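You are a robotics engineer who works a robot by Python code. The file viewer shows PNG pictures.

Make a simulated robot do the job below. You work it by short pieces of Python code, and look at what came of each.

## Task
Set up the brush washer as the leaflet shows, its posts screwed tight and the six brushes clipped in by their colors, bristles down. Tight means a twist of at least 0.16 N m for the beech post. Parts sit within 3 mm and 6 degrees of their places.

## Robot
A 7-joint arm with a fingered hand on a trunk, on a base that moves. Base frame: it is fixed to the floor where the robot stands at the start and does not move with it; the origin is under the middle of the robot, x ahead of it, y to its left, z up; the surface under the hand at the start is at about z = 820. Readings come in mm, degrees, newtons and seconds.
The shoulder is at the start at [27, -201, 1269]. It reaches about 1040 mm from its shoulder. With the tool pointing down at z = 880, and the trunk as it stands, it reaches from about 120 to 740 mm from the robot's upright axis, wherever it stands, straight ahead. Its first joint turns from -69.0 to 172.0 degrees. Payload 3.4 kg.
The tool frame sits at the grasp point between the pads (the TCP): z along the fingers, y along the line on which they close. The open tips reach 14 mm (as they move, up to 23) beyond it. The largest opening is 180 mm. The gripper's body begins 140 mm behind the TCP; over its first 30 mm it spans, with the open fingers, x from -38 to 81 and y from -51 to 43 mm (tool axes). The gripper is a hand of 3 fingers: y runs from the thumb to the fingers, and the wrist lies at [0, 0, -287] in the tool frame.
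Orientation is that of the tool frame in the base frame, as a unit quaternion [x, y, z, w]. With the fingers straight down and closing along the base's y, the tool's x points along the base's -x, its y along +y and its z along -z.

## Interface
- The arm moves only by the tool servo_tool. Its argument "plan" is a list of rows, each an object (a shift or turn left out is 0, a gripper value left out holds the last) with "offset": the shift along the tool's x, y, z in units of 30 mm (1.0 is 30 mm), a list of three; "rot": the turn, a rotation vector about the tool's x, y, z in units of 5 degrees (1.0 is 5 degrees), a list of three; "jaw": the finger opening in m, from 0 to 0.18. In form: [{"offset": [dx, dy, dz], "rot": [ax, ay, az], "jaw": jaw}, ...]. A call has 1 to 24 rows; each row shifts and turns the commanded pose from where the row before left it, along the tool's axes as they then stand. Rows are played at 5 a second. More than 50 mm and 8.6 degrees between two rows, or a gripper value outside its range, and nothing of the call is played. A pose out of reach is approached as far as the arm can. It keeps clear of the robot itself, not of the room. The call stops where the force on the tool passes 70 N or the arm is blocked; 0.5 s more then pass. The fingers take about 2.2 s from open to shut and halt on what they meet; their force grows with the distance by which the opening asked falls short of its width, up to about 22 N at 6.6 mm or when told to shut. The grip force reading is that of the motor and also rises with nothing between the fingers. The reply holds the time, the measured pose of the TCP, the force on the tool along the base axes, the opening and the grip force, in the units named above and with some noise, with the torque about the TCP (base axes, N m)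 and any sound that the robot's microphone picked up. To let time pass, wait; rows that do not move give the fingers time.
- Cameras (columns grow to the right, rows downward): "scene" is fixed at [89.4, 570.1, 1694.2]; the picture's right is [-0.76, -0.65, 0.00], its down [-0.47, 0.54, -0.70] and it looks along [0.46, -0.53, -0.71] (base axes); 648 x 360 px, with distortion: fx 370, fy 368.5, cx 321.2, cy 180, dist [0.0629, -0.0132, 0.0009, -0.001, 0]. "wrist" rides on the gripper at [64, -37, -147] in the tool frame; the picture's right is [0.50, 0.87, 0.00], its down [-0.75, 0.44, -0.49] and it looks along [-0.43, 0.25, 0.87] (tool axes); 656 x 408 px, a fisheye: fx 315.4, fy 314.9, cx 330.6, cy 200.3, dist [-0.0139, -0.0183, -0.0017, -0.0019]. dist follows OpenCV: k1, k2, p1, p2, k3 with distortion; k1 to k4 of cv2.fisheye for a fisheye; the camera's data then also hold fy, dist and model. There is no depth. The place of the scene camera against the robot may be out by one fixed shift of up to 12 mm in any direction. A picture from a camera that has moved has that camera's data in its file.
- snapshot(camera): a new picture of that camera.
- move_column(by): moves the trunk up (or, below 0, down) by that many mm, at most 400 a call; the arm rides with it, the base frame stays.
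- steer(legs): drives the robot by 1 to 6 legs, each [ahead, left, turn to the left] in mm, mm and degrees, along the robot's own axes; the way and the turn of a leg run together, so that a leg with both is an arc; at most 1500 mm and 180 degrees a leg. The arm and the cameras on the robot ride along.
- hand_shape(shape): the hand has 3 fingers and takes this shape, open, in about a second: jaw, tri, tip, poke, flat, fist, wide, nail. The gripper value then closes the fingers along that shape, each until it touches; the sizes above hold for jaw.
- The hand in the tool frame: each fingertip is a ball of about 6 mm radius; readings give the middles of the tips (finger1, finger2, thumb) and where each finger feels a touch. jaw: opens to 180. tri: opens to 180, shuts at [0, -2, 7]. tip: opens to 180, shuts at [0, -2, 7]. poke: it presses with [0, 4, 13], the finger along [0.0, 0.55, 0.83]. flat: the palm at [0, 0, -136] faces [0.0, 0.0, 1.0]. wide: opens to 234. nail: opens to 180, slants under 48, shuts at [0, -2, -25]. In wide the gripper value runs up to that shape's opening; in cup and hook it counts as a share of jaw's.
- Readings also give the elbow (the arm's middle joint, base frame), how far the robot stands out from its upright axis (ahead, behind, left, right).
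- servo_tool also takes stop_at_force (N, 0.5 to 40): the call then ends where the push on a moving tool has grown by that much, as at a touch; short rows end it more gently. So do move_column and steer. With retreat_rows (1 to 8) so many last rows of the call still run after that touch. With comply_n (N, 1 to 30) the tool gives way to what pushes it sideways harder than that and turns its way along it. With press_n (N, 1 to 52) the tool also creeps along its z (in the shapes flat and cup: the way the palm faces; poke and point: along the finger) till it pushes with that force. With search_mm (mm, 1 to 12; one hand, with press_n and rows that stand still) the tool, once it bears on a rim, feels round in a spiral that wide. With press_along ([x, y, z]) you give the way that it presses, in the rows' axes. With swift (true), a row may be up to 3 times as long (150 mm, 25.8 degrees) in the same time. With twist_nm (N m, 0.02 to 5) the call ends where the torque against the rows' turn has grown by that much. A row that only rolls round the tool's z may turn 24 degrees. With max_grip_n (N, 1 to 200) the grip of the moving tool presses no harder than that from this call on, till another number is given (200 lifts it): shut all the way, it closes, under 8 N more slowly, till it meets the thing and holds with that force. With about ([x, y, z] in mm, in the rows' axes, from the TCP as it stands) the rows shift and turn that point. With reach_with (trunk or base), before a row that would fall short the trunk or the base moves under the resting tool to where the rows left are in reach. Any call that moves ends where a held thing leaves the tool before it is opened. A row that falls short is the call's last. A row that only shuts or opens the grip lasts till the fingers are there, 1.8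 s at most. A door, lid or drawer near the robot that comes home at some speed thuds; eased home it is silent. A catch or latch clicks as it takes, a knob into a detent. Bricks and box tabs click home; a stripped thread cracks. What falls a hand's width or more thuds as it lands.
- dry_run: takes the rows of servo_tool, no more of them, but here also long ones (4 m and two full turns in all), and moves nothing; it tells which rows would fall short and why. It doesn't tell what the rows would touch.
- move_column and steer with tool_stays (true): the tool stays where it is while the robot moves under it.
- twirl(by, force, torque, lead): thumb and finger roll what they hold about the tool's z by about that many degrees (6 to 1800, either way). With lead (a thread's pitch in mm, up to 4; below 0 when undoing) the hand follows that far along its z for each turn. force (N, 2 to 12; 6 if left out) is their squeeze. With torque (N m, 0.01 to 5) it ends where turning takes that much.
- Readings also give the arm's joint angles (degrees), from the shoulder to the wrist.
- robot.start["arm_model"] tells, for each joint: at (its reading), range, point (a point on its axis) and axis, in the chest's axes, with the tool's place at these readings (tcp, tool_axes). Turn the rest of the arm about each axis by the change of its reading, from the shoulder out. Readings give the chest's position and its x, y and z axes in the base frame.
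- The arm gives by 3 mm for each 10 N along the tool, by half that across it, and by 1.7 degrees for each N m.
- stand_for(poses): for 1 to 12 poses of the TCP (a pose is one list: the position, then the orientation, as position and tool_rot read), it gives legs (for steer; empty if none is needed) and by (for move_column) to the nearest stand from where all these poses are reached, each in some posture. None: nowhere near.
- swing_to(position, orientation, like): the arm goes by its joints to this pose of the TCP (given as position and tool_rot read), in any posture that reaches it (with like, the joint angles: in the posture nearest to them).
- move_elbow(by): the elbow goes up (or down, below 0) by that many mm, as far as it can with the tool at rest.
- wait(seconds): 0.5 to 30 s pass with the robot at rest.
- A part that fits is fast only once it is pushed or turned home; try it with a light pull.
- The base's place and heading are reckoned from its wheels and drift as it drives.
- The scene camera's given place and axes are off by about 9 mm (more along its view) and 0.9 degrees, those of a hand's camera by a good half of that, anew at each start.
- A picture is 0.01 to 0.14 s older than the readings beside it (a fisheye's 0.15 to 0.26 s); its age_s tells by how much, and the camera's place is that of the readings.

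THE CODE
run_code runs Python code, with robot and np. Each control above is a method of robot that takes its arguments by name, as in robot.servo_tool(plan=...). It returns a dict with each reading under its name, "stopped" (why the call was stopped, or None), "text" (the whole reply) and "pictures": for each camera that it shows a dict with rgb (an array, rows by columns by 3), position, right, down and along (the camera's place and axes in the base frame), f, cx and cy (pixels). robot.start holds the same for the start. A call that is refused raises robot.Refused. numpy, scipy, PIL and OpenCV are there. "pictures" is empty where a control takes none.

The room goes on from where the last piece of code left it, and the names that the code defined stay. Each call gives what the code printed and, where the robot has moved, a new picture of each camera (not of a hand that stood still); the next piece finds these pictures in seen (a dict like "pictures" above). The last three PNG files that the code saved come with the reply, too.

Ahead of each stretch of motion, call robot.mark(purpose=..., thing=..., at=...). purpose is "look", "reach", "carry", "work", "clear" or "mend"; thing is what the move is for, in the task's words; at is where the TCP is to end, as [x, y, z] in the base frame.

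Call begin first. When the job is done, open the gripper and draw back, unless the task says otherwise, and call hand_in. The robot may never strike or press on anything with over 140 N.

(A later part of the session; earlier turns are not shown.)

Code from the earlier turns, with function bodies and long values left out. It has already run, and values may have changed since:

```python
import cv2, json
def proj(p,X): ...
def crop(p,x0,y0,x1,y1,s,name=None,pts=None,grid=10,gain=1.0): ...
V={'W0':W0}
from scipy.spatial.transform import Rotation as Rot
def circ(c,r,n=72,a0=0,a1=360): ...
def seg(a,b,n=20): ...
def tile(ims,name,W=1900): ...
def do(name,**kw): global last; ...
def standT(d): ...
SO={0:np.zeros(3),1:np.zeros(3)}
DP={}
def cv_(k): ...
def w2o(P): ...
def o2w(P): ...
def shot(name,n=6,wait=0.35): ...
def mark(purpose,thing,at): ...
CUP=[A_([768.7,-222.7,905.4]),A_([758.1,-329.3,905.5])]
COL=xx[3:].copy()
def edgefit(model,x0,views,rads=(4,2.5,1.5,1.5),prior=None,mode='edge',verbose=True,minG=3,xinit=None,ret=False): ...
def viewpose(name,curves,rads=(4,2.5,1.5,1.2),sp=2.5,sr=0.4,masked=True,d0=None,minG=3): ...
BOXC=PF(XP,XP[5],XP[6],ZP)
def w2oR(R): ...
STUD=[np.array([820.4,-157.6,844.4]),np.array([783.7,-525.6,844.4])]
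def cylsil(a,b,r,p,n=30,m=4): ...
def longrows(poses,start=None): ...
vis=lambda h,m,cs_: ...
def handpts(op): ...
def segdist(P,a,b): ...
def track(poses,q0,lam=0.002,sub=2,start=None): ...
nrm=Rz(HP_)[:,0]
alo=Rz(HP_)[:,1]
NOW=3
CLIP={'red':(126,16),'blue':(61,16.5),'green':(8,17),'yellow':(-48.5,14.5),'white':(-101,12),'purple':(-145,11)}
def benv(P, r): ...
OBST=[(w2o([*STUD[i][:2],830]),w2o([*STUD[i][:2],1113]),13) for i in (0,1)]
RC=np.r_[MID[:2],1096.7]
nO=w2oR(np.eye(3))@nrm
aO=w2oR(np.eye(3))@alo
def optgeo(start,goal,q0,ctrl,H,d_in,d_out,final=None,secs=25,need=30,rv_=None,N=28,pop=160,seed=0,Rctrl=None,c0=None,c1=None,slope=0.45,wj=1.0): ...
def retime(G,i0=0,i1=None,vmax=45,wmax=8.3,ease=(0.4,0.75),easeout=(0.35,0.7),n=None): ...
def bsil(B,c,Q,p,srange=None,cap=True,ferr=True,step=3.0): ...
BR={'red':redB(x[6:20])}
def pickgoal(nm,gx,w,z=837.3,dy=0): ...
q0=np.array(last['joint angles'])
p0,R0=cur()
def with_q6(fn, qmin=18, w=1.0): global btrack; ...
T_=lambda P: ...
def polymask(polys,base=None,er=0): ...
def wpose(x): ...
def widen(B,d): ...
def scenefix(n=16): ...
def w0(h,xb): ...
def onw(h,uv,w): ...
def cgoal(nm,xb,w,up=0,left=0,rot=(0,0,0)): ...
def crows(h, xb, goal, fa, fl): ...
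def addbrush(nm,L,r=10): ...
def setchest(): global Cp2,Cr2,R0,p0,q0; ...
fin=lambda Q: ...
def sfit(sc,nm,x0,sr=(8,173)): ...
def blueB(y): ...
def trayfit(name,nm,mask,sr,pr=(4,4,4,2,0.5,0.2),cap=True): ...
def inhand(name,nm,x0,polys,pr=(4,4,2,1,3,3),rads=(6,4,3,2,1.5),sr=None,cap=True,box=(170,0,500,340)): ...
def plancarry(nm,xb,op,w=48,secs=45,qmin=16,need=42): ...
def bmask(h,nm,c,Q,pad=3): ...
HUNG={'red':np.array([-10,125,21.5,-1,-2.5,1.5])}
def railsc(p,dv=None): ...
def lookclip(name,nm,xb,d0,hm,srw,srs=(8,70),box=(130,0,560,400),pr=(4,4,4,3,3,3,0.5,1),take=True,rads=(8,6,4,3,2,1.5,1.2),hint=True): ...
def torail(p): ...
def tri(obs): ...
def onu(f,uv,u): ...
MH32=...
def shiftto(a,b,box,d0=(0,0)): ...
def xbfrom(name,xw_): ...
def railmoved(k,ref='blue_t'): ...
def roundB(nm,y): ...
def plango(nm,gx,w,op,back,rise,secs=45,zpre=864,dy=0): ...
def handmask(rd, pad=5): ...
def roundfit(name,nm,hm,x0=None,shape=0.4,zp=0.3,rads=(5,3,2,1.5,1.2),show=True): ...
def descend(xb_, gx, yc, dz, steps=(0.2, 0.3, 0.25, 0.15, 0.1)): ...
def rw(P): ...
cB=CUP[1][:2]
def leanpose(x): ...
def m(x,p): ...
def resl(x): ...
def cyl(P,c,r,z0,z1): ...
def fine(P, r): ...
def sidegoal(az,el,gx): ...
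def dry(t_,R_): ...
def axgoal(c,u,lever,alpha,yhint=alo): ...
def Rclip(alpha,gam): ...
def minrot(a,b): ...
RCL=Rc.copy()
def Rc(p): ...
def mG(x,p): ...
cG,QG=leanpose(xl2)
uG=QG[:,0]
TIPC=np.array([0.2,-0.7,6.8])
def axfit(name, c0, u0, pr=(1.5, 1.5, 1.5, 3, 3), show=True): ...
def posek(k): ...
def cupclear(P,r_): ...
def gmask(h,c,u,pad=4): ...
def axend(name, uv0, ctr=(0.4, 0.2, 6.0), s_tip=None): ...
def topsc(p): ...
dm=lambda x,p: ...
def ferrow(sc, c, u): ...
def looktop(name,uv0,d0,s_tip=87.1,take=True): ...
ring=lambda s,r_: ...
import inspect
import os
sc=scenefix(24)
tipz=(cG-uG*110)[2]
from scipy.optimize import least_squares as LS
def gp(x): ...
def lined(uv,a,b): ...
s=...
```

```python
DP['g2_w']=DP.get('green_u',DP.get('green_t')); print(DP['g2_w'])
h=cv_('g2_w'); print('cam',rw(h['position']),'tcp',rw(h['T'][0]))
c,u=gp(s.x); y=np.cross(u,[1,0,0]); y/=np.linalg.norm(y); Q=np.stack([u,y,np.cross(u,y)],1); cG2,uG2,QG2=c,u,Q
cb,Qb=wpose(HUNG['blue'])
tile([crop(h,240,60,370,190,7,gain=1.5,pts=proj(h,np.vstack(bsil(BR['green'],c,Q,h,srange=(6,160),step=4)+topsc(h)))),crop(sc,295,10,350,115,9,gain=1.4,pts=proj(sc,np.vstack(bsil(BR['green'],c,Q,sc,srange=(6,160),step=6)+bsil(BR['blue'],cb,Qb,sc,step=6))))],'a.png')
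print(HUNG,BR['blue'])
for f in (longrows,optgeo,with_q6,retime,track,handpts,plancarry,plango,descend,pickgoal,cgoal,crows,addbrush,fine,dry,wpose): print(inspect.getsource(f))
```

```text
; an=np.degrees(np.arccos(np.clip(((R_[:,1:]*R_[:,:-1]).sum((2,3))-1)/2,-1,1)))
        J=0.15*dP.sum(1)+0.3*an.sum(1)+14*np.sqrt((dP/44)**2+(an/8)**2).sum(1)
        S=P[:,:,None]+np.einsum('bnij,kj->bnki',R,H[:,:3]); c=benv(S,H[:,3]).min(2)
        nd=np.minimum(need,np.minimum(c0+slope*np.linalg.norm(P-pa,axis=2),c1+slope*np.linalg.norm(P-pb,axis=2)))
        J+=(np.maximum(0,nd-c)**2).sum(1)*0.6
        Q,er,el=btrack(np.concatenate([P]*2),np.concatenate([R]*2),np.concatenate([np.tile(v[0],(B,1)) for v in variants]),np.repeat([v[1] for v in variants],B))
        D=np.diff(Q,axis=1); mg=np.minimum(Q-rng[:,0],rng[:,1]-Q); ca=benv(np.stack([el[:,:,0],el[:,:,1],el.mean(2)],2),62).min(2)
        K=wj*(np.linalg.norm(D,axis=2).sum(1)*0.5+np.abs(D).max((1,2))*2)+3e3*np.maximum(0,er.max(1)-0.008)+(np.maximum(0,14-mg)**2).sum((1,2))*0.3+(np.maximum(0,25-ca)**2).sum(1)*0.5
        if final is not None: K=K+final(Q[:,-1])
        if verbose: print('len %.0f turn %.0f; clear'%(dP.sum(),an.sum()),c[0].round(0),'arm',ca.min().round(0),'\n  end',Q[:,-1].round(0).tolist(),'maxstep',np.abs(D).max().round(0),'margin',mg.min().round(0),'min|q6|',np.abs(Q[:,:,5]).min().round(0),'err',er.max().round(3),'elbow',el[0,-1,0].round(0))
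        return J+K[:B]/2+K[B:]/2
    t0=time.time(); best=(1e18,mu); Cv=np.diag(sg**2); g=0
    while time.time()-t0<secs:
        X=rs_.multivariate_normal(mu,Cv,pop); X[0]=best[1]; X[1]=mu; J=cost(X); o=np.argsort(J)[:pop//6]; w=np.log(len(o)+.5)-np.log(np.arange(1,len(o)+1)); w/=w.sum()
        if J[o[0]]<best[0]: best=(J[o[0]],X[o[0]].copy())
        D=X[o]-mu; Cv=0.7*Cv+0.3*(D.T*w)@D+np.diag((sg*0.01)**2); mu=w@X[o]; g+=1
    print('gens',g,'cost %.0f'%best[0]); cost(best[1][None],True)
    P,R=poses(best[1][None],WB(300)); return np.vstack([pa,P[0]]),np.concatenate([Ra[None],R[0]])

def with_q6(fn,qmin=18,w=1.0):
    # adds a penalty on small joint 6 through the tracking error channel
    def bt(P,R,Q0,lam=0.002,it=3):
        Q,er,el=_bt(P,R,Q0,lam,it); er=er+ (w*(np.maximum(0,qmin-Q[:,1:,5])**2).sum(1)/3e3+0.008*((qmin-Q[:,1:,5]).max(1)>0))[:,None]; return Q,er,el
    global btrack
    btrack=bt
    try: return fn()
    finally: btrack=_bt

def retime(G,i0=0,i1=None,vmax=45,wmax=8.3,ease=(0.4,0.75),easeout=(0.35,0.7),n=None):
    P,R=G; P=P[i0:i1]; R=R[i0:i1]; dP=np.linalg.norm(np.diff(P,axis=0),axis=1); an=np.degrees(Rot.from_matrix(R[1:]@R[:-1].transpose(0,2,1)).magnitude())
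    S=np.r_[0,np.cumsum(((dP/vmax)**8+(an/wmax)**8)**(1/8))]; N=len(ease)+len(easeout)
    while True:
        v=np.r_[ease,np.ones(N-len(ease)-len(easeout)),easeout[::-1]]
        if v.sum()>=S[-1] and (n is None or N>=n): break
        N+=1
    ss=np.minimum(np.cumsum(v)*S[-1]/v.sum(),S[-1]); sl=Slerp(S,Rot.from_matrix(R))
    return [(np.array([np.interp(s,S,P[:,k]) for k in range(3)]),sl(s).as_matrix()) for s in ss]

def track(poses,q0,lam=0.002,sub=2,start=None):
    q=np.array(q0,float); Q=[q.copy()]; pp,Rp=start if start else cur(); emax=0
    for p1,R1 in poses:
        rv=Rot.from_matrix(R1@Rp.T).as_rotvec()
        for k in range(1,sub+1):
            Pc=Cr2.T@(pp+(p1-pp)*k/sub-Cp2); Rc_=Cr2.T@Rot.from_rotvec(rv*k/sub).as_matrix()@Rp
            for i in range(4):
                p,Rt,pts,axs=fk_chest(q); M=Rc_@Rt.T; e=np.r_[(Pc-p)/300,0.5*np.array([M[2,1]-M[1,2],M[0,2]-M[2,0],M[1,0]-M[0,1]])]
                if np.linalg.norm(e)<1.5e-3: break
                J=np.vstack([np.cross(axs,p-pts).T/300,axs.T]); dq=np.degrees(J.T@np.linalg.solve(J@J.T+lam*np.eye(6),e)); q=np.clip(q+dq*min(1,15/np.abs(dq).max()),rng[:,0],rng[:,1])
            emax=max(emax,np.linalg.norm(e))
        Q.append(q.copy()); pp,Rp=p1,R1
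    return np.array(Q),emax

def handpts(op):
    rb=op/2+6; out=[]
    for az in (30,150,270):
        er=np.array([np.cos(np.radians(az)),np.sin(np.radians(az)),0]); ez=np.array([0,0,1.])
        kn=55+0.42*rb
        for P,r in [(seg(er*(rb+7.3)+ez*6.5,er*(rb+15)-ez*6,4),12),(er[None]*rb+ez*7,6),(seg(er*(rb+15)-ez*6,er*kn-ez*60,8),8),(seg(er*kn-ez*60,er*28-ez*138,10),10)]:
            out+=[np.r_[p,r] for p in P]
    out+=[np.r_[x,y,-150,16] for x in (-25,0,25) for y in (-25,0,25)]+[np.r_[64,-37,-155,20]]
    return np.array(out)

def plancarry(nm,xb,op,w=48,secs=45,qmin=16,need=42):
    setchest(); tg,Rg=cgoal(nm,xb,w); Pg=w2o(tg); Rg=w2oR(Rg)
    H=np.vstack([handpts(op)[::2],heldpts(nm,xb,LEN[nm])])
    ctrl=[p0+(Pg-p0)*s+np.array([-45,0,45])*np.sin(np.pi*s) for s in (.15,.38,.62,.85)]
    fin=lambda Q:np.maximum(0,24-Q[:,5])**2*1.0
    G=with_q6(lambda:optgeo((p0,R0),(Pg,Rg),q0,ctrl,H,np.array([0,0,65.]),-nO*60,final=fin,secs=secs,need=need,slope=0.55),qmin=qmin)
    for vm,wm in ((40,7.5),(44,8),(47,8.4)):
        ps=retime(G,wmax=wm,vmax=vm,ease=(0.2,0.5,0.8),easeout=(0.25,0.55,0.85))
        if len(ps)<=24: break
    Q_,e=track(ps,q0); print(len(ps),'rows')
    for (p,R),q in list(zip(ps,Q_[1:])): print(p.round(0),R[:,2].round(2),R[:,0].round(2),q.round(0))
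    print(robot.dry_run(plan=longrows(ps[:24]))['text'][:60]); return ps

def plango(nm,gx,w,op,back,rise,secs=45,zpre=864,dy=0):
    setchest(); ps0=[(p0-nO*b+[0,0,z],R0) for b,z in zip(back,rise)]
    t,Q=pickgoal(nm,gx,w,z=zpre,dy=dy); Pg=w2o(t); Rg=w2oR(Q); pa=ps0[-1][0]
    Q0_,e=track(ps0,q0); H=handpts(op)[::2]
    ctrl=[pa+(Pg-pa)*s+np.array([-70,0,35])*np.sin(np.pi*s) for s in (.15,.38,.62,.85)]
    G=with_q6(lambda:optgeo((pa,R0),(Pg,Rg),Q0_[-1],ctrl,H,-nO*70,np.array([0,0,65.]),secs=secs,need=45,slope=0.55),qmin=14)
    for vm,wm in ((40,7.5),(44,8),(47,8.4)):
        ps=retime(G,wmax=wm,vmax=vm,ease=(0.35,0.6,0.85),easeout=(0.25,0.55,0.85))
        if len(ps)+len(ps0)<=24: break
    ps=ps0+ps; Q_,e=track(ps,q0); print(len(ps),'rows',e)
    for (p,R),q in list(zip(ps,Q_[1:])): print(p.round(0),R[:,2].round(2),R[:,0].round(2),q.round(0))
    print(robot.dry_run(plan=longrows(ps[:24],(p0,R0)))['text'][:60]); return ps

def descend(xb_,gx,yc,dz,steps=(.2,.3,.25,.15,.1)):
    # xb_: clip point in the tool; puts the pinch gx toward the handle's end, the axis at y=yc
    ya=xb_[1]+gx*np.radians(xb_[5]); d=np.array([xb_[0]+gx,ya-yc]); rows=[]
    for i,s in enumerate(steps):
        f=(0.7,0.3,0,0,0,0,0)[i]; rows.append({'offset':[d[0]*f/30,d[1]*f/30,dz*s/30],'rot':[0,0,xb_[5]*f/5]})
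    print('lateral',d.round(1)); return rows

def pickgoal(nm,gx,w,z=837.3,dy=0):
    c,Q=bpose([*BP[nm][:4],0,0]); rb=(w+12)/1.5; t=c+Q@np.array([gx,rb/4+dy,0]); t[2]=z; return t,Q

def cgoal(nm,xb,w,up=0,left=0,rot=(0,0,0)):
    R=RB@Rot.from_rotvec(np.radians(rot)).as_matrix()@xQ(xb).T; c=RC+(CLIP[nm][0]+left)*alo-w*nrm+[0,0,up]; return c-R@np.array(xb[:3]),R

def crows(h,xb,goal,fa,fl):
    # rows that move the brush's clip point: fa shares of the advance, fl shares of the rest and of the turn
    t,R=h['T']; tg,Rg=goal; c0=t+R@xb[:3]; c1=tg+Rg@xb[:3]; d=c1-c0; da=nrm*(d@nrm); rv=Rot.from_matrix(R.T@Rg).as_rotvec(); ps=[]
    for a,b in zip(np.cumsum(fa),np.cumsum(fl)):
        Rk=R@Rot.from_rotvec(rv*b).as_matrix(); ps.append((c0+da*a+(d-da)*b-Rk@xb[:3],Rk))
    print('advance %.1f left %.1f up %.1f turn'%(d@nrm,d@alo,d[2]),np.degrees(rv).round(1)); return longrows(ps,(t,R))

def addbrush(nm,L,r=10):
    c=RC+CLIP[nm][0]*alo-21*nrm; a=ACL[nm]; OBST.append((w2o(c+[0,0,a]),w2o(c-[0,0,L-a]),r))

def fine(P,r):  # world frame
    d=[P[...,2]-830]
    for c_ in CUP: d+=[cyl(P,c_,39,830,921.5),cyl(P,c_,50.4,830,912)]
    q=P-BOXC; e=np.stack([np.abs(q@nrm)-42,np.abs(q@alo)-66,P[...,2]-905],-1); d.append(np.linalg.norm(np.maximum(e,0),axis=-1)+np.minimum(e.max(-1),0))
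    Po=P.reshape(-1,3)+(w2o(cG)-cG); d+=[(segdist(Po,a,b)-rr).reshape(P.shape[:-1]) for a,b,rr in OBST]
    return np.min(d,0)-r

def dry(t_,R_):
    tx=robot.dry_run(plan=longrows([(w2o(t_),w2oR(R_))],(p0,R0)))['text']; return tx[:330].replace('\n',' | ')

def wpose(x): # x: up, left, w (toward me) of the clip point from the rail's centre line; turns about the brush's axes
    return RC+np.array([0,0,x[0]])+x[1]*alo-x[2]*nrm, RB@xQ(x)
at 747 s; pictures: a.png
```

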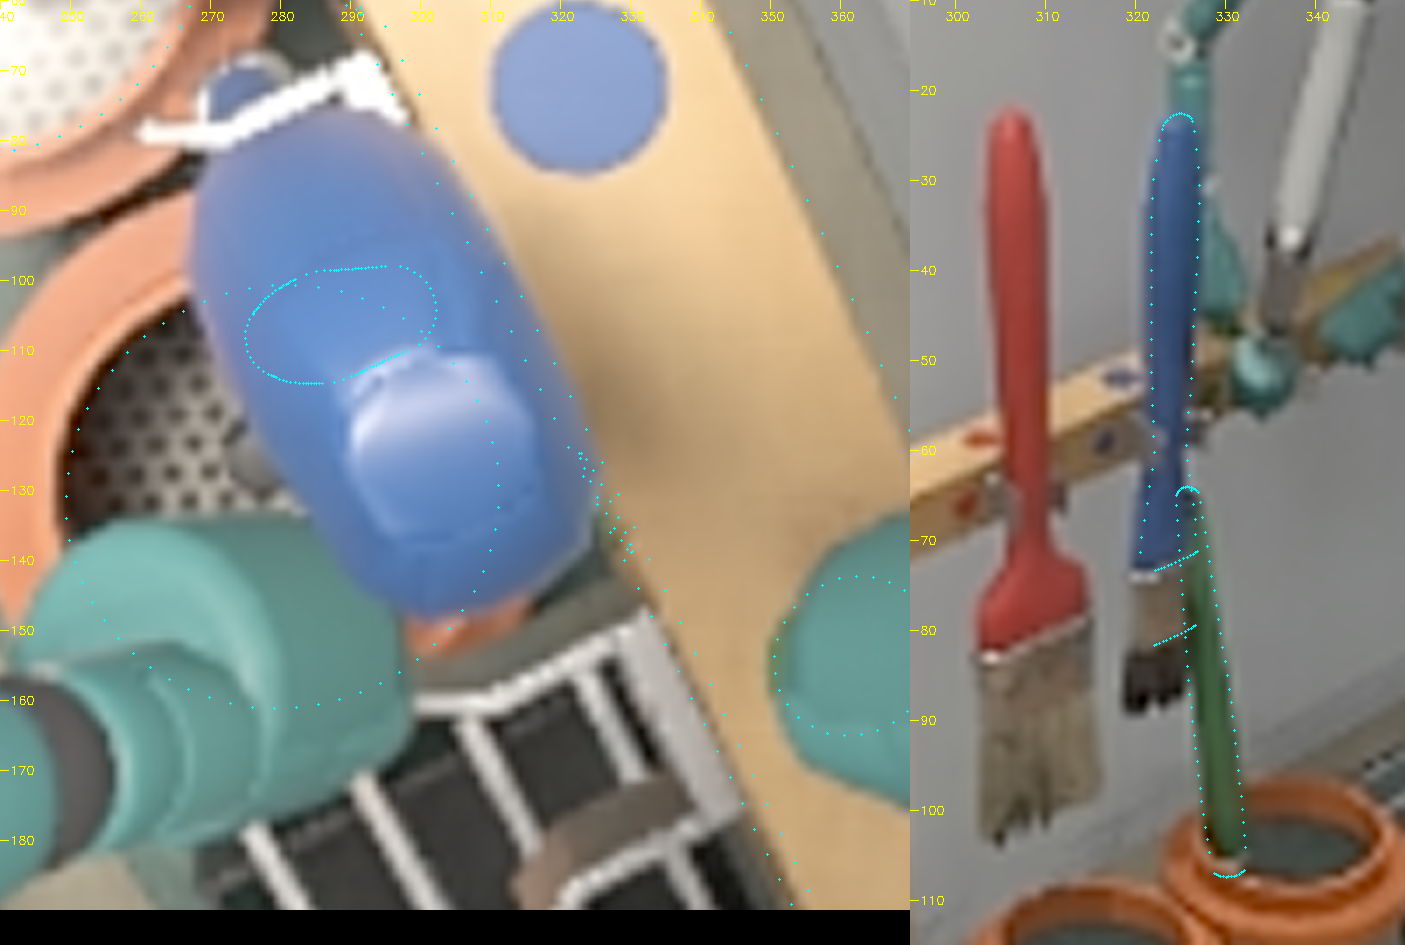

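```python
setchest(); cG,uG=cG2,uG2
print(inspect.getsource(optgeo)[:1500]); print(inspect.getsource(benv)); print(OBST)
print('green at s=80',rw(cG+uG*30),'tip',rw(cG-uG*110))
print(BR['blue'],HUNG)
def blueclear(P,r):
    cb,Qb=wpose(HUNG['blue']); L=(P-cb)@Qb; s_=107.3-L[:,0]
    hb=np.interp(s_,[0,60,110,125,150,185,218],[5,9,6.5,8,10.5,10.5,11.5]); hc=np.interp(s_,[0,60,110,150,218],[4,6,5.5,5,4.5])
    e=np.stack([np.abs(L[:,1])-hb,np.abs(L[:,2])-hc,np.maximum(s_-218,-s_)],1); return np.linalg.norm(np.maximum(e,0),axis=1)+np.minimum(e.max(1),0)-r
for az in (35,45,55,65):
  for el in (-7,):
    for gx in (28,32):
        t_,R_,sl=sidegoal(az-5.6,el,gx); out=[]
        for op in (18,30):
            H=handpts(op); out.append(blueclear(t_+H[:,:3]@R_.T,H[:,3]).min().round(1))
        print(az,el,gx,'slant %.1f'%sl,'blue',out,dry(t_,R_)[:200])
```

```text
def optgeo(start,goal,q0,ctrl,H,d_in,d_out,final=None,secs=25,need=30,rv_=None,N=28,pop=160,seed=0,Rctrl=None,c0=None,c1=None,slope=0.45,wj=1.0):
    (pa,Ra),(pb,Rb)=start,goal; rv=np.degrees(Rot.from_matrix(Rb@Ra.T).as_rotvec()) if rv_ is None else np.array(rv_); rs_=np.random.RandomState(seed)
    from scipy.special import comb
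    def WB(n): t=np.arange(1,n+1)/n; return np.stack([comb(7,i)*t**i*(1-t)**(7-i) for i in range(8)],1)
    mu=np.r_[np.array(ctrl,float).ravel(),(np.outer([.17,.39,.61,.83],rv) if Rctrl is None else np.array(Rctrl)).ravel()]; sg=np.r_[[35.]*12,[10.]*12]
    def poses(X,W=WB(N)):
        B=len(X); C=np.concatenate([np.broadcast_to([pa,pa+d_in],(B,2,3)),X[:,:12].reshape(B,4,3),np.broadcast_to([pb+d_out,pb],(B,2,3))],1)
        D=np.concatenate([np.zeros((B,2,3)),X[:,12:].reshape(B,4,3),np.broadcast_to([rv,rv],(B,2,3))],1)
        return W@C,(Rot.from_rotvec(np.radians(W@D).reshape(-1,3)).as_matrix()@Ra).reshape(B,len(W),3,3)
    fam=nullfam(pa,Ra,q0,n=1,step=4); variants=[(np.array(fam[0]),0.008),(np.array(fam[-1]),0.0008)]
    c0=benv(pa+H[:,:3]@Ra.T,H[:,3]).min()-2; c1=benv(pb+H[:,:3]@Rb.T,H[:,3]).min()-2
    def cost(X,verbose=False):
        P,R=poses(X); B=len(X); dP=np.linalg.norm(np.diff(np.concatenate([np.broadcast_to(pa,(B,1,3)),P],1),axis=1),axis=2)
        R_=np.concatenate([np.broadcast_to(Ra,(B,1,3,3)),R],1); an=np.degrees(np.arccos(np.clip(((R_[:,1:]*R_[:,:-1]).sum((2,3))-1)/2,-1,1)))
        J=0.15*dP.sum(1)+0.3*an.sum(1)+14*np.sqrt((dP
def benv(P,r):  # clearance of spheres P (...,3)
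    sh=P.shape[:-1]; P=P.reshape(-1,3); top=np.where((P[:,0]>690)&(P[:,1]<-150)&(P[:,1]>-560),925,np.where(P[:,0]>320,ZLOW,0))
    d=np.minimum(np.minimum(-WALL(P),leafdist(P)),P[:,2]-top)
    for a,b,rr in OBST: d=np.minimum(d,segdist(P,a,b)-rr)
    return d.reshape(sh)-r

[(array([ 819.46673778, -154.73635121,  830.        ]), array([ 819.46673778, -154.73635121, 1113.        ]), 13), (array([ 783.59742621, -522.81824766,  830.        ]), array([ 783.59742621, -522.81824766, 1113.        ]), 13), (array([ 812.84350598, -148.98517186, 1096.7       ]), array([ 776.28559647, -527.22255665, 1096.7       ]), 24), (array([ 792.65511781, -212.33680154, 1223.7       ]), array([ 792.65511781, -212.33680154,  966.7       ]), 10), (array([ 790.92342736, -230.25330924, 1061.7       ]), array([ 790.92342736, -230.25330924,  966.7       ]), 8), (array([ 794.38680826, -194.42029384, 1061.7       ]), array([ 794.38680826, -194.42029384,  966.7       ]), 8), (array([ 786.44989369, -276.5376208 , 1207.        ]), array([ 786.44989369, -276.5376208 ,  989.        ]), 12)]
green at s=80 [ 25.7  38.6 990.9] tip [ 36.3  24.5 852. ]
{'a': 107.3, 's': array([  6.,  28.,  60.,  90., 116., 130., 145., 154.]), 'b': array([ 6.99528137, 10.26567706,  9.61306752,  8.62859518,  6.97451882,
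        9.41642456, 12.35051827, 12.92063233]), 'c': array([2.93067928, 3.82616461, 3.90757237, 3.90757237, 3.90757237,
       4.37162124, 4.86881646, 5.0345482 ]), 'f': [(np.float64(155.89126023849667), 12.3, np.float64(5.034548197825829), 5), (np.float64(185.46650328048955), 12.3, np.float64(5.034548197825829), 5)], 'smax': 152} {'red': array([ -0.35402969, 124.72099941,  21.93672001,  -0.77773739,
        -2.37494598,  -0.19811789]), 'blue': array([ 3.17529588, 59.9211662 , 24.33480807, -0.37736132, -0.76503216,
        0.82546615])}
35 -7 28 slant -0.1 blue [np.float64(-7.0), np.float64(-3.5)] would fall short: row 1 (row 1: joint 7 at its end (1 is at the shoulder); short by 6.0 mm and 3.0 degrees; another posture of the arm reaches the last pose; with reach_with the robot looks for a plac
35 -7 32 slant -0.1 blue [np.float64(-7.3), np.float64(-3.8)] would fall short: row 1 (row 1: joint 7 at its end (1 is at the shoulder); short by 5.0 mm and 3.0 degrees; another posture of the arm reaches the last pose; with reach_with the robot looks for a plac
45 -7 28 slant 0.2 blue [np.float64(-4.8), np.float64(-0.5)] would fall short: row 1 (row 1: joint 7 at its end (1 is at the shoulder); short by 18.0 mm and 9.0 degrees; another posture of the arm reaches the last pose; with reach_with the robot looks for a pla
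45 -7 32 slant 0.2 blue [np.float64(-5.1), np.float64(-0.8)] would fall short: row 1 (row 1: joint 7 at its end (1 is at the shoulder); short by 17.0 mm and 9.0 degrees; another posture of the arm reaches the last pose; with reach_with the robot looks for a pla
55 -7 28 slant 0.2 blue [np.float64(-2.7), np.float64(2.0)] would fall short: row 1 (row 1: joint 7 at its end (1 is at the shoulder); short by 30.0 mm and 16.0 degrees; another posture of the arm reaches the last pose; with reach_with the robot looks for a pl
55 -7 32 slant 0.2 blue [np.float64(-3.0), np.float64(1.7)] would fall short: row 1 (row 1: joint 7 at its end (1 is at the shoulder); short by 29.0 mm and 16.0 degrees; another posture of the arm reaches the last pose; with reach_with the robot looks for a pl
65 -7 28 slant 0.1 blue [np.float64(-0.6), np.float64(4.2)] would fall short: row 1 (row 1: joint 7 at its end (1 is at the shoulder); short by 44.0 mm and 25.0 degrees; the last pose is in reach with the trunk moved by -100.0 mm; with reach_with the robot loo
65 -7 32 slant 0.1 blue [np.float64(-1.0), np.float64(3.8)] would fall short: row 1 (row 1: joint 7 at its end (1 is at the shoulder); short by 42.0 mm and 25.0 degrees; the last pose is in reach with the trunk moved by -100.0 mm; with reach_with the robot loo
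at 747 s; pictures: scene, wrist
```

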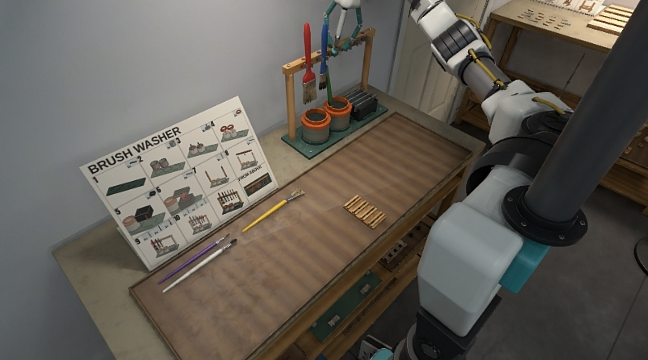

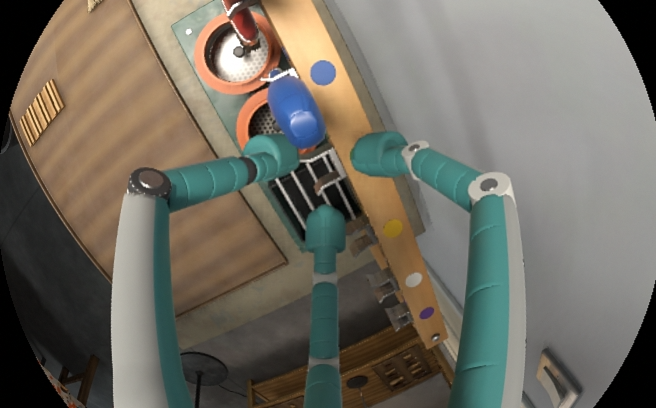

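```python
def blueclear(P,r):
    cb,Qb=wpose(HUNG['blue']); L=(P-cb)@Qb; s_=107.3-L[:,0]
    hb=np.interp(s_,[0,28,90,116,130,150,185,218],[6,10.3,8.6,7,9.4,12.9,12.4,13]); hc=np.interp(s_,[0,60,116,154,218],[3,4,4,5,5])
    e=np.stack([np.abs(L[:,1])-hb,np.abs(L[:,2])-hc,np.maximum(s_-218,-s_)],1); return np.linalg.norm(np.maximum(e,0),axis=1)+np.minimum(e.max(1),0)-r
def ringclear(P,r):
    out=[]
    for c_ in CUP:
        rad=np.linalg.norm(P[:,:2]-c_[:2],axis=1)
        for r0,r1,z0,z1 in ((35.7,39.5,904,921.5),(35.7,50.4,830,912)):
            e=np.stack([np.maximum(r0-rad,rad-r1),np.maximum(P[:,2]-z1,z0-P[:,2])],1); out.append(np.linalg.norm(np.maximum(e,0),axis=1)+np.minimum(e.max(1),0)-r)
    return np.min(out,0)
for az in (0,15,30):
  for el in (-20,-28,-36):
    for gx in (4,8,12):
        t_,R_,sl=sidegoal(az-5.6,el,gx); o=[]
        for op in (18,32):
            H=handpts(op); P=t_+H[:,:3]@R_.T; o+=[blueclear(P,H[:,3]).min(),ringclear(P,H[:,3]).min()]
        print(az,el,gx,'slant %.0f'%sl,'blue/collar',np.round(o,1),dry(t_,R_)[:60] if gx==8 else '')
print(RCL.round(2),TIPC, V['green_q']['tool'][1].round(2), V['green_q']['rd']['joint angles'],V['green_o']['rd']['joint angles'])
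```

```text
0 -20 4 slant -16 blue/collar [12.2 14.3 13.  10.8] 
0 -20 8 slant -16 blue/collar [ 8.2 18.1  9.1 14.8] every row is in reach | fingertips at the last pose, as now 
0 -20 12 slant -16 blue/collar [ 4.3 22.   5.2 18.7] 
0 -28 4 slant -24 blue/collar [10.7 22.1 11.6 18.2] 
0 -28 8 slant -24 blue/collar [ 7.  26.1  7.9 22.1] every row is in reach | fingertips at the last pose, as now 
0 -28 12 slant -24 blue/collar [ 3.3 29.7  4.2 26.1] 
0 -36 4 slant -31 blue/collar [ 9.2 25.7 10.1 24.7] 
0 -36 8 slant -31 blue/collar [ 5.5 28.5  6.4 28.5] every row is in reach | fingertips at the last pose, as now 
0 -36 12 slant -31 blue/collar [ 1.9 31.6  2.9 31. ] 
15 -20 4 slant -14 blue/collar [13.  12.8 14.1  9.8] 
15 -20 8 slant -14 blue/collar [ 9.1 16.7 10.3 13.7] every row is in reach | fingertips at the last pose, as now 
15 -20 12 slant -14 blue/collar [ 5.2 20.7  6.4 17.6] 
15 -28 4 slant -22 blue/collar [12.3 21.5 13.7 18. ] 
15 -28 8 slant -22 blue/collar [ 8.6 24.6  9.8 22. ] every row is in reach | fingertips at the last pose, as now 
15 -28 12 slant -22 blue/collar [ 4.7 27.9  6.1 25.3] 
15 -36 4 slant -30 blue/collar [11.3 23.8 12.8 23. ] 
15 -36 8 slant -30 blue/collar [ 7.6 26.8  9.3 25.5] every row is in reach | fingertips at the last pose, as now 
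15 -36 12 slant -30 blue/collar [ 4.1 30.   5.7 28.4] 
30 -20 4 slant -13 blue/collar [11.9 11.8 14.2  8.6] 
30 -20 8 slant -13 blue/collar [ 9.6 15.8 11.1 12.6] every row is in reach | fingertips at the last pose, as now 
30 -20 12 slant -13 blue/collar [ 5.7 19.6  7.4 16.5] 
30 -28 4 slant -21 blue/collar [11.8 18.9 14.  15.6] 
30 -28 8 slant -21 blue/collar [ 9.5 22.2 11.2 18.6] every row is in reach | fingertips at the last pose, as now 
30 -28 12 slant -21 blue/collar [ 5.8 25.7  7.5 21.9] 
30 -36 4 slant -29 blue/collar [12.  21.1 14.3 18.7] 
30 -36 8 slant -29 blue/collar [ 9.1 24.4 11.3 21.6] every row is in reach | fingertips at the last pose, as now 
30 -36 12 slant -29 blue/collar [ 5.5 27.8  7.6 24.8] 
[[ 0.85  0.48  0.22]
 [ 0.49 -0.87 -0.02]
 [ 0.18  0.13 -0.97]] [ 0.2 -0.7  6.8] [[ 0.56  0.24  0.8 ]
 [ 0.56 -0.82 -0.15]
 [ 0.62  0.52 -0.59]] [8.9, 60.9, -2.2, 104.7, -137.8, 52.0, -105.2] [-8.7, 69.4, 19.1, 118.6, -130.4, 58.3, -99.6]
at 747 s; pictures: scene, wrist
```

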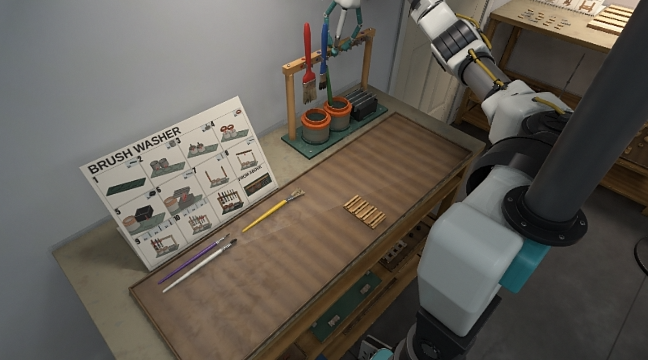

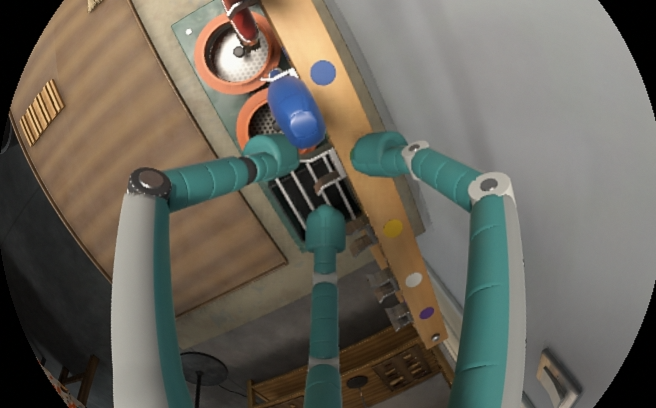

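```python
setchest(); t_,R_,sl=sidegoal(5-5.6,-28,4); print(rw(t_),R_.round(2),sl)
tpre=t_-R_[:,2]*42-alo*2; Pg=w2o(tpre); Rg=w2oR(R_)
H=handpts(34)[::2]
ctrl=[p0+(Pg-p0)*s_+np.array([-110,-25,10])*np.sin(np.pi*s_) for s_ in (.15,.38,.62,.85)]
G=with_q6(lambda:optgeo((p0,R0),(Pg,Rg),q0,ctrl,H,(-nO*0.75-aO*0.65)*45+[0,0,8],-Rg[:,2]*50,secs=35,need=32,slope=0.45),qmin=16)
ps=retime(G,wmax=7,vmax=32,ease=(0.2,0.5,0.8),easeout=(0.25,0.55,0.85)); Q_,e=track(ps,q0); print(len(ps),e)
def railclear(P,r):
    q=P-RC; e=np.stack([np.abs(q@nrm)-12,np.abs(q@alo)-200,np.abs(q[:,2])-12],1); d=[np.linalg.norm(np.maximum(e,0),axis=1)+np.minimum(e.max(1),0)]
    for n_ in CLIP:
        e=np.stack([np.abs(-q@nrm-23)-11,np.abs(q@alo-CLIP[n_][0])-13,np.abs(q[:,2])-7],1); d.append(np.linalg.norm(np.maximum(e,0),axis=1)+np.minimum(e.max(1),0))
    return np.min(d,0)-r
Hf=handpts(34); Rw=standT(SO[NOW])[0]
for (p,R),q in zip([(p0,R0)]+ps,Q_):
    P=o2w(p)+Hf[:,:3]@(Rw@R).T; print(rw(o2w(p)),R[:,2].round(2),q.round(0),'blue %.0f rail %.0f ring %.0f green %.0f'%(blueclear(P,Hf[:,3]).min(),railclear(P,Hf[:,3]).min(),ringclear(P,Hf[:,3]).min(),(segdist(P,cG+uG*110,cG-uG*110)-7-Hf[:,3]).min()))
print(robot.dry_run(plan=longrows(ps))['text'][:80])
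```

```text
[ 32.3  30.3 968.4] [[ 0.47  0.04  0.88]
 [ 0.1  -1.   -0.01]
 [ 0.88  0.09 -0.47]] -23.05482305401286
gens 47 cost 257
len 198 turn 55; clear [-5. -4. -2. -1.  0.  2.  4.  6. 10. 14. 19. 23. 26. 29. 31. 32. 33. 32.
 32. 32. 33. 35. 35. 35. 36. 36. 31. 23.] arm 149.0 
  end [[9.0, 53.0, 3.0, 98.0, -126.0, 43.0, -95.0], [16.0, 69.0, -17.0, 98.0, -126.0, 31.0, -78.0]] maxstep 4.0 margin 9.0 min|q6| 31.0 err 0.0 elbow [ 133. -346. 1051.]
12 0.0011843638131301148
[  29.4    9.1 1125.5] [ 0.22 -0.01 -0.98] [  85.   40.  -37.   45. -130.  105. -132.] blue 12 rail 5 ring 182 green 34
[  33.7    5.2 1126.4] [ 0.23 -0.01 -0.97] [  84.   41.  -37.   46. -129.  105. -132.] blue 18 rail 6 ring 183 green 38
[  36.1    2.8 1126.7] [ 0.28  0.   -0.96] [  81.   44.  -35.   51. -127.  103. -129.] blue 20 rail 8 ring 182 green 40
[  37.1    3.8 1126.4] [ 0.36  0.02 -0.93] [  76.   47.  -32.   57. -124.  100. -125.] blue 19 rail 9 ring 180 green 39
[  45.     6.6 1125.5] [ 0.46  0.04 -0.89] [  69.   51.  -27.   67. -120.   95. -120.] blue 21 rail 13 ring 177 green 40
[  68.2    8.4 1118.9] [ 0.54  0.05 -0.84] [  59.   57.  -23.   78. -115.   90. -113.] blue 33 rail 14 ring 169 green 51
[  91.3    9.9 1101.3] [ 0.61  0.04 -0.79] [  47.   63.  -18.   88. -112.   81. -106.] blue 45 rail 19 ring 151 green 55
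[ 100.4   14.4 1075.4] [ 0.68  0.03 -0.73] [  35.   67.  -13.   95. -111.   70. -100.] blue 51 rail 28 ring 125 green 50
[  93.7   21.5 1048.2] [ 0.75  0.02 -0.66] [  26.   68.  -11.   98. -114.   59.  -96.] blue 40 rail 28 ring 95 green 38
[  84.2   25.9 1023.2] [ 0.81  0.01 -0.59] [  19.   66.   -9.   99. -118.   50.  -91.] blue 31 rail 35 ring 67 green 28
[  82.    25.  1005.3] [ 0.85  0.   -0.52] [  12.   65.   -6.  100. -122.   41.  -87.] blue 33 rail 48 ring 48 green 27
[ 75.3  24.6 992.5] [ 0.88 -0.01 -0.48] [  10.   63.   -5.   99. -125.   37.  -86.] blue 31 rail 53 ring 34 green 22
[ 69.2  25.  988.1] [ 0.88 -0.01 -0.47] [  11.   62.   -6.   98. -125.   37.  -86.] blue 25 rail 51 ring 30 green 17
every row is in reach
fingertips at the last pose, as now bent (base frame): [[7
at 747 s; pictures: scene, wrist
```

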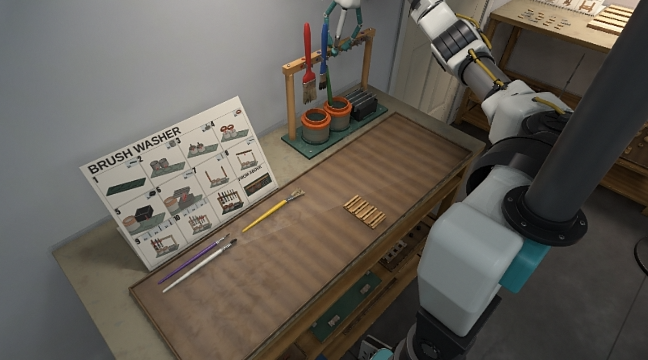

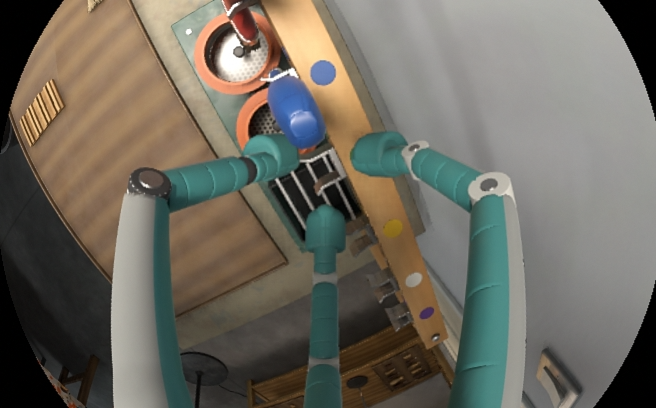

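```python
from scipy.special import comb
def wvz(w,v,z): return np.r_[(RC-w*nrm+v*alo)[:2],z]
def bez(C,t): C=np.array(C,float); n=len(C)-1; return sum(comb(n,i)*t**i*(1-t)**(n-i)*C[i] for i in range(n+1))
C=[p0,w2o(wvz(58,-8,1138)),w2o(wvz(135,-8,1130)),w2o(wvz(135,20,1035)),Pg-Rg[:,2]*40,Pg]
rv=Rot.from_matrix(Rg@R0.T).as_rotvec(); ts=np.linspace(0,1,200); f_=np.clip((ts-0.02)/0.9,0,1); f_=0.5*f_+0.5*f_*f_*(3-2*f_)
G=(np.array([bez(C,t) for t in ts]),np.array([Rot.from_rotvec(rv*f).as_matrix()@R0 for f in f_]))
ps=retime(G,wmax=7,vmax=28,ease=(0.2,0.5,0.8),easeout=(0.25,0.55,0.85)); Q_,e=track(ps,q0); print(len(ps),e); mn=[]
for (p,R),q in zip([(p0,R0)]+ps,Q_):
    P=o2w(p)+Hf[:,:3]@(Rw@R).T; cl=(blueclear(P,Hf[:,3]).min(),railclear(P,Hf[:,3]).min(),ringclear(P,Hf[:,3]).min(),(segdist(P,cG+uG*110,cG-uG*110)-7-Hf[:,3]).min()); mn.append(min(cl)); print(rw(o2w(p)),q.round(0),np.round(cl))
tx=robot.dry_run(plan=longrows(ps))['text']; print(tx[:40])
if tx.startswith('every') and min(mn[2:])>9:
    mark('mend','green brush',Pg); do('servo_tool',plan=longrows(ps),stop_at_force=None) if False else do('servo_tool',plan=longrows(ps)); h=shot('green_w',10)
    crop(h,120,0,520,408,3.4,'a.png',grid=20,gain=1.3,pts=proj(h,np.vstack(bsil(BR['green'],cG2,QG2,h,srange=(6,160),step=4))))
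```

```text
12 0.001197557007955106
[  29.4    9.1 1125.5] [  85.   40.  -37.   45. -130.  105. -132.] [ 12.   5. 182.  34.]
[  34.2    6.7 1127.2] [  84.   41.  -37.   46. -129.  105. -132.] [ 17.   7. 184.  39.]
[  47.     2.4 1129.1] [  80.   45.  -35.   53. -127.  105. -128.] [ 29.  11. 185.  48.]
[  67.4   -0.7 1126.5] [  73.   50.  -31.   64. -122.  103. -123.] [ 38.  15. 181.  59.]
[  88.2   -0.5 1116. ] [  63.   56.  -26.   75. -116.   97. -116.] [ 48.  19. 170.  62.]
[ 102.9    2.1 1100.3] [  52.   62.  -21.   85. -112.   88. -109.] [ 57.  28. 154.  63.]
[ 111.8    6.2 1081.4] [  40.   67.  -15.   92. -109.   76. -104.] [ 63.  38. 135.  63.]
[ 115.1   10.9 1060.5] [  27.   71.  -11.   97. -109.   63.  -98.] [ 63.  45. 114.  62.]
[ 112.4   15.7 1038.7] [  16.   73.   -6.  101. -111.   51.  -92.] [58. 50. 90. 57.]
[ 102.7   20.2 1017. ] [   9.   71.   -4.  102. -118.   42.  -86.] [51. 54. 64. 47.]
[  87.8   23.1 1000.3] [   8.   66.   -4.  101. -124.   37.  -84.] [40. 57. 43. 33.]
[ 75.3  24.5 991.5] [  10.   64.   -6.   99. -125.   36.  -85.] [31. 54. 33. 22.]
[ 69.2  25.  988.1] [  11.   63.   -7.   98. -125.   36.  -86.] [25. 51. 30. 17.]
every row is in reach
fingertips at the 
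t 750.0 stopped: None | pos [736.2, -305.8, 988.4] z [ 0.882 -0.009 -0.472] y [ 0.039 -0.995  0.093] F [-0.4, 0.3, -0.2] T [-0.02, 0.01, 0.05] open 34.2 gf 0.0
   q [11.7, 62.5, -6.4, 98.8, -126.7, 37.4, -84.7] tips [[20.3, 11.1, 6.5], [-19.5, 11.1, 6.7], [-0.3, -23.2, 6.6]]
    {"joints allow a turn about the tool's z of": [330.0, -110.0]}
at 750 s; pictures: scene, wrist, a.png
```

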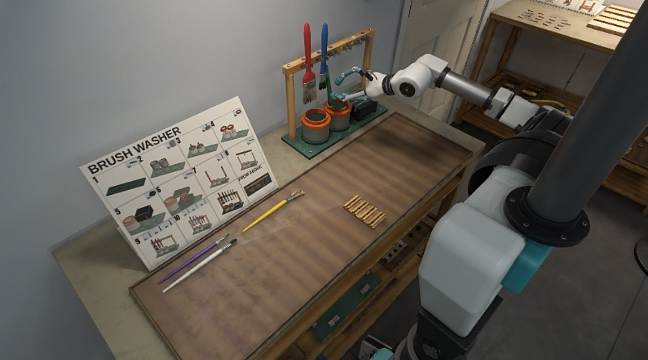

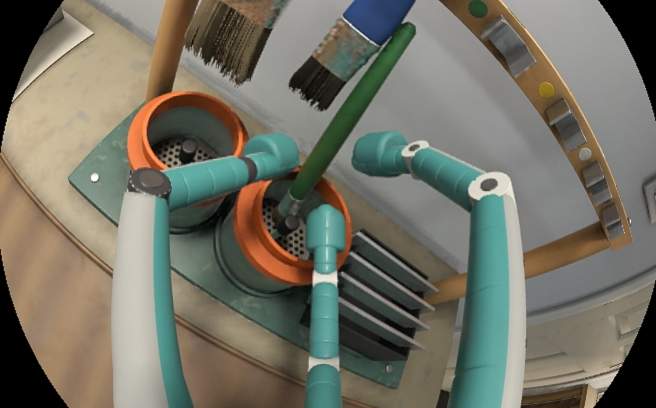

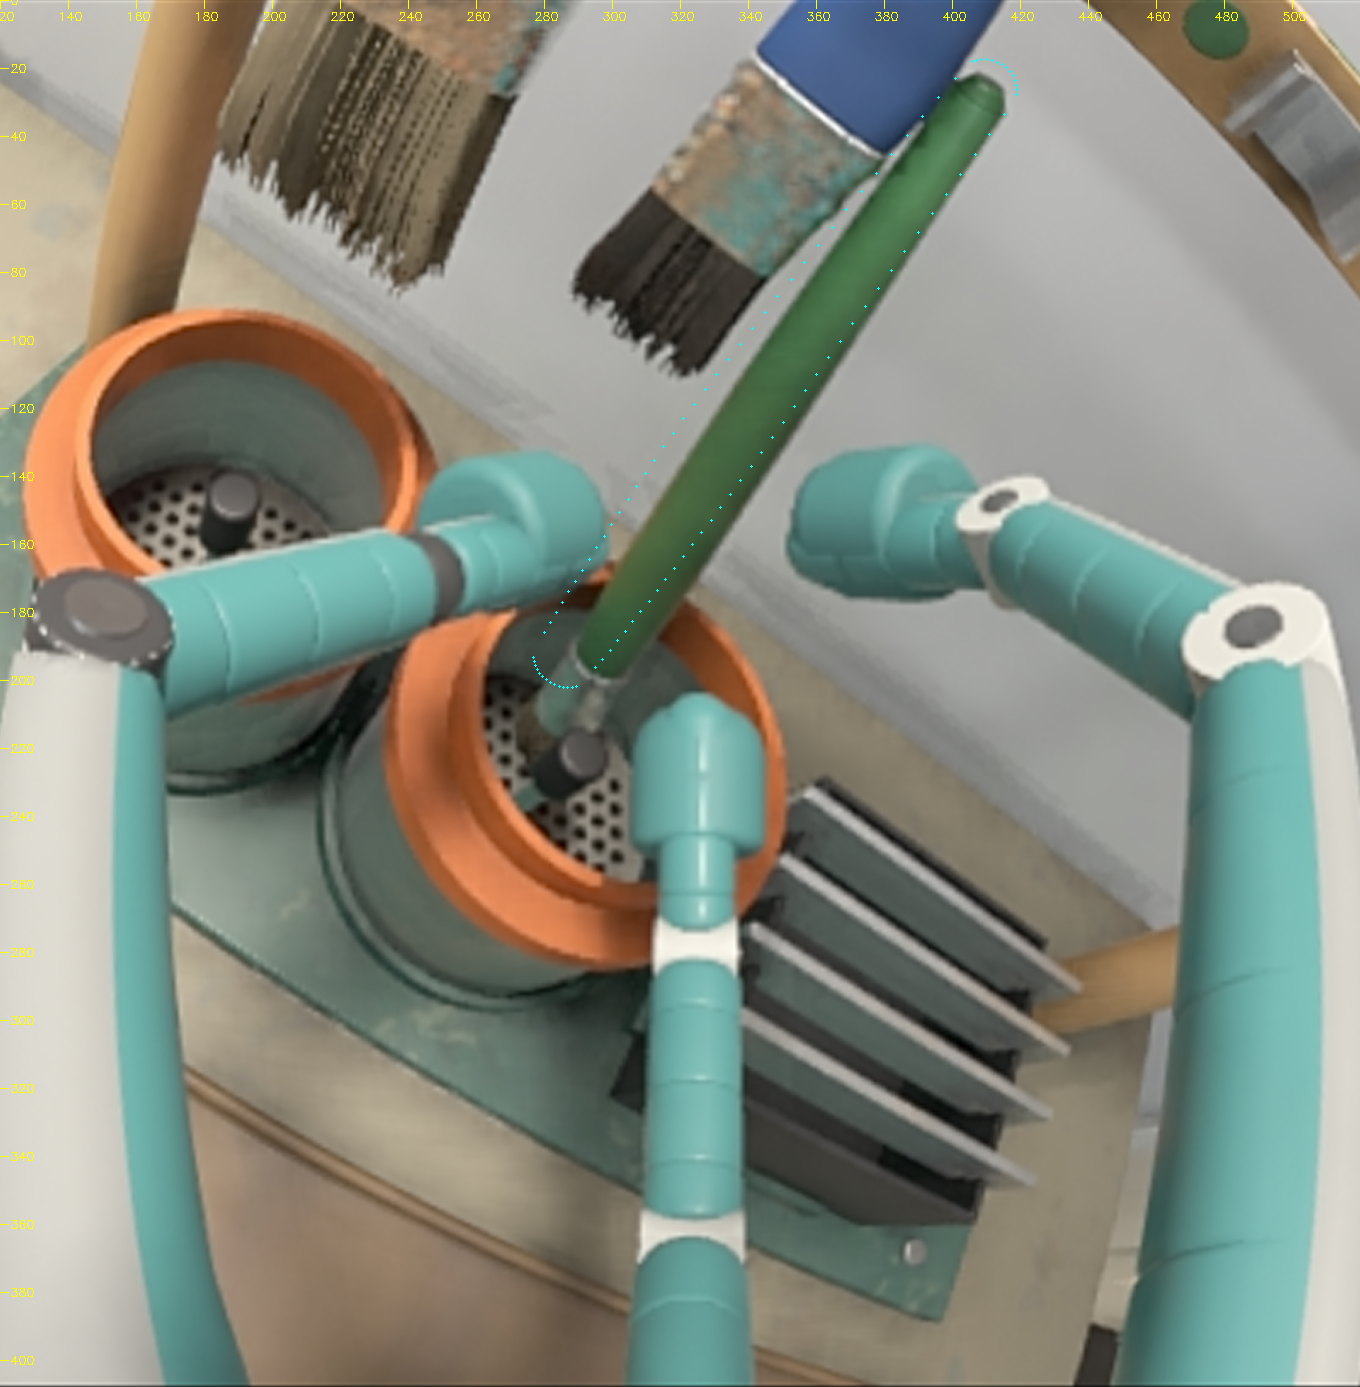

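```python
print(DP.get('green_o'),DP.get('green_p'))
def cupsc(p):
    out=[circ((*CUP[i][:2],921.5),COL[1],70) for i in (0,1)]
    for i in (0,1):
        c=np.r_[STUD[i][:2],1084.7]; out+=cylsil(c-[0,0,190],c-[0,0,30],12.95,p,40,6)
    out+=[T_(seg((-12,-199,12),(-12,199,12),120))]
    L=lambda w_,z_:np.array([RC-w_*nrm+v*alo+[0,0,z_] for v in np.arange(-195,196,3.)])
    out=out[:-1]+[L(12,-12),L(12,12)]
    return out
print(COL)
V['green_w']['mask']=polymask(MH32+[[(285,170),(390,15),(420,25),(315,200)]])
h=viewpose('green_w',cupsc,rads=(5,4,3,2,1.5,1.2),sp=4,sr=0.6,minG=5,d0=DP.get('green_o'))
scv=dict(V['sc_g3']); scv['mask']=np.ones((360,648),np.float32); cv2.fillPoly(scv['mask'],[np.array([(300,0),(325,0),(325,62),(326.5,92),(300,92)],np.int32)],0)
hh=dict(h); hh['mask']=polymask(MH32+[[(330,20),(400,0),(392,35),(378,52),(345,85),(290,90)]])
def lp(x):
    c,u=gp(x); c=c+u*x[4]; y=np.cross(u,[1,0,0]); y/=np.linalg.norm(y); return c,np.stack([u,y,np.cross(u,y)],1)
mm=lambda x,p:bsil(BR['green'],*lp(x),p,srange=(6,160),step=2)
x=edgefit(mm,np.r_[s.x+[0,-5,0,0],0],[hh,scv],rads=(6,4,3,2,1.5,1.2),prior=[8,8,25,3,3],minG=4); c,Q=lp(x); print('tip',rw(c-Q[:,0]*110),'s=104',rw(c+Q[:,0]*6),'top',rw(c+Q[:,0]*110))
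cG,uG,QG=c,Q[:,0],Q
tile([crop(h,120,0,520,330,3.2,grid=20,gain=1.3,pts=np.vstack([vis(h,V['green_w']['mask'],cupsc(h)),proj(h,np.vstack(mm(x,h)))[::2]])),crop(scv,305,50,350,115,12,gain=1.4,pts=proj(scv,np.vstack(mm(x,scv)))[::3])],'a.png')
```

```text
[ 1.03765529 -2.28803069 -0.97425971 -0.15036803 -0.45659605 -0.16882195] [ 1.03765529 -2.28803069 -0.97425971 -0.15036803 -0.45659605 -0.16882195]
[38.89804857 35.73160787 50.40563632 13.07043412]
green_w pose corr [-0.81 -0.79 -0.23 -0.34 -0.16 -0.49]
[ 781.36 -327.67   80.12    8.94   -2.5 ] n 272 med 0.19
tip [ 22.   11.4 849.5] s=104 [ 20.7  29.4 964.1] top [  19.5   45.5 1066.8]
at 750 s; pictures: a.png
```

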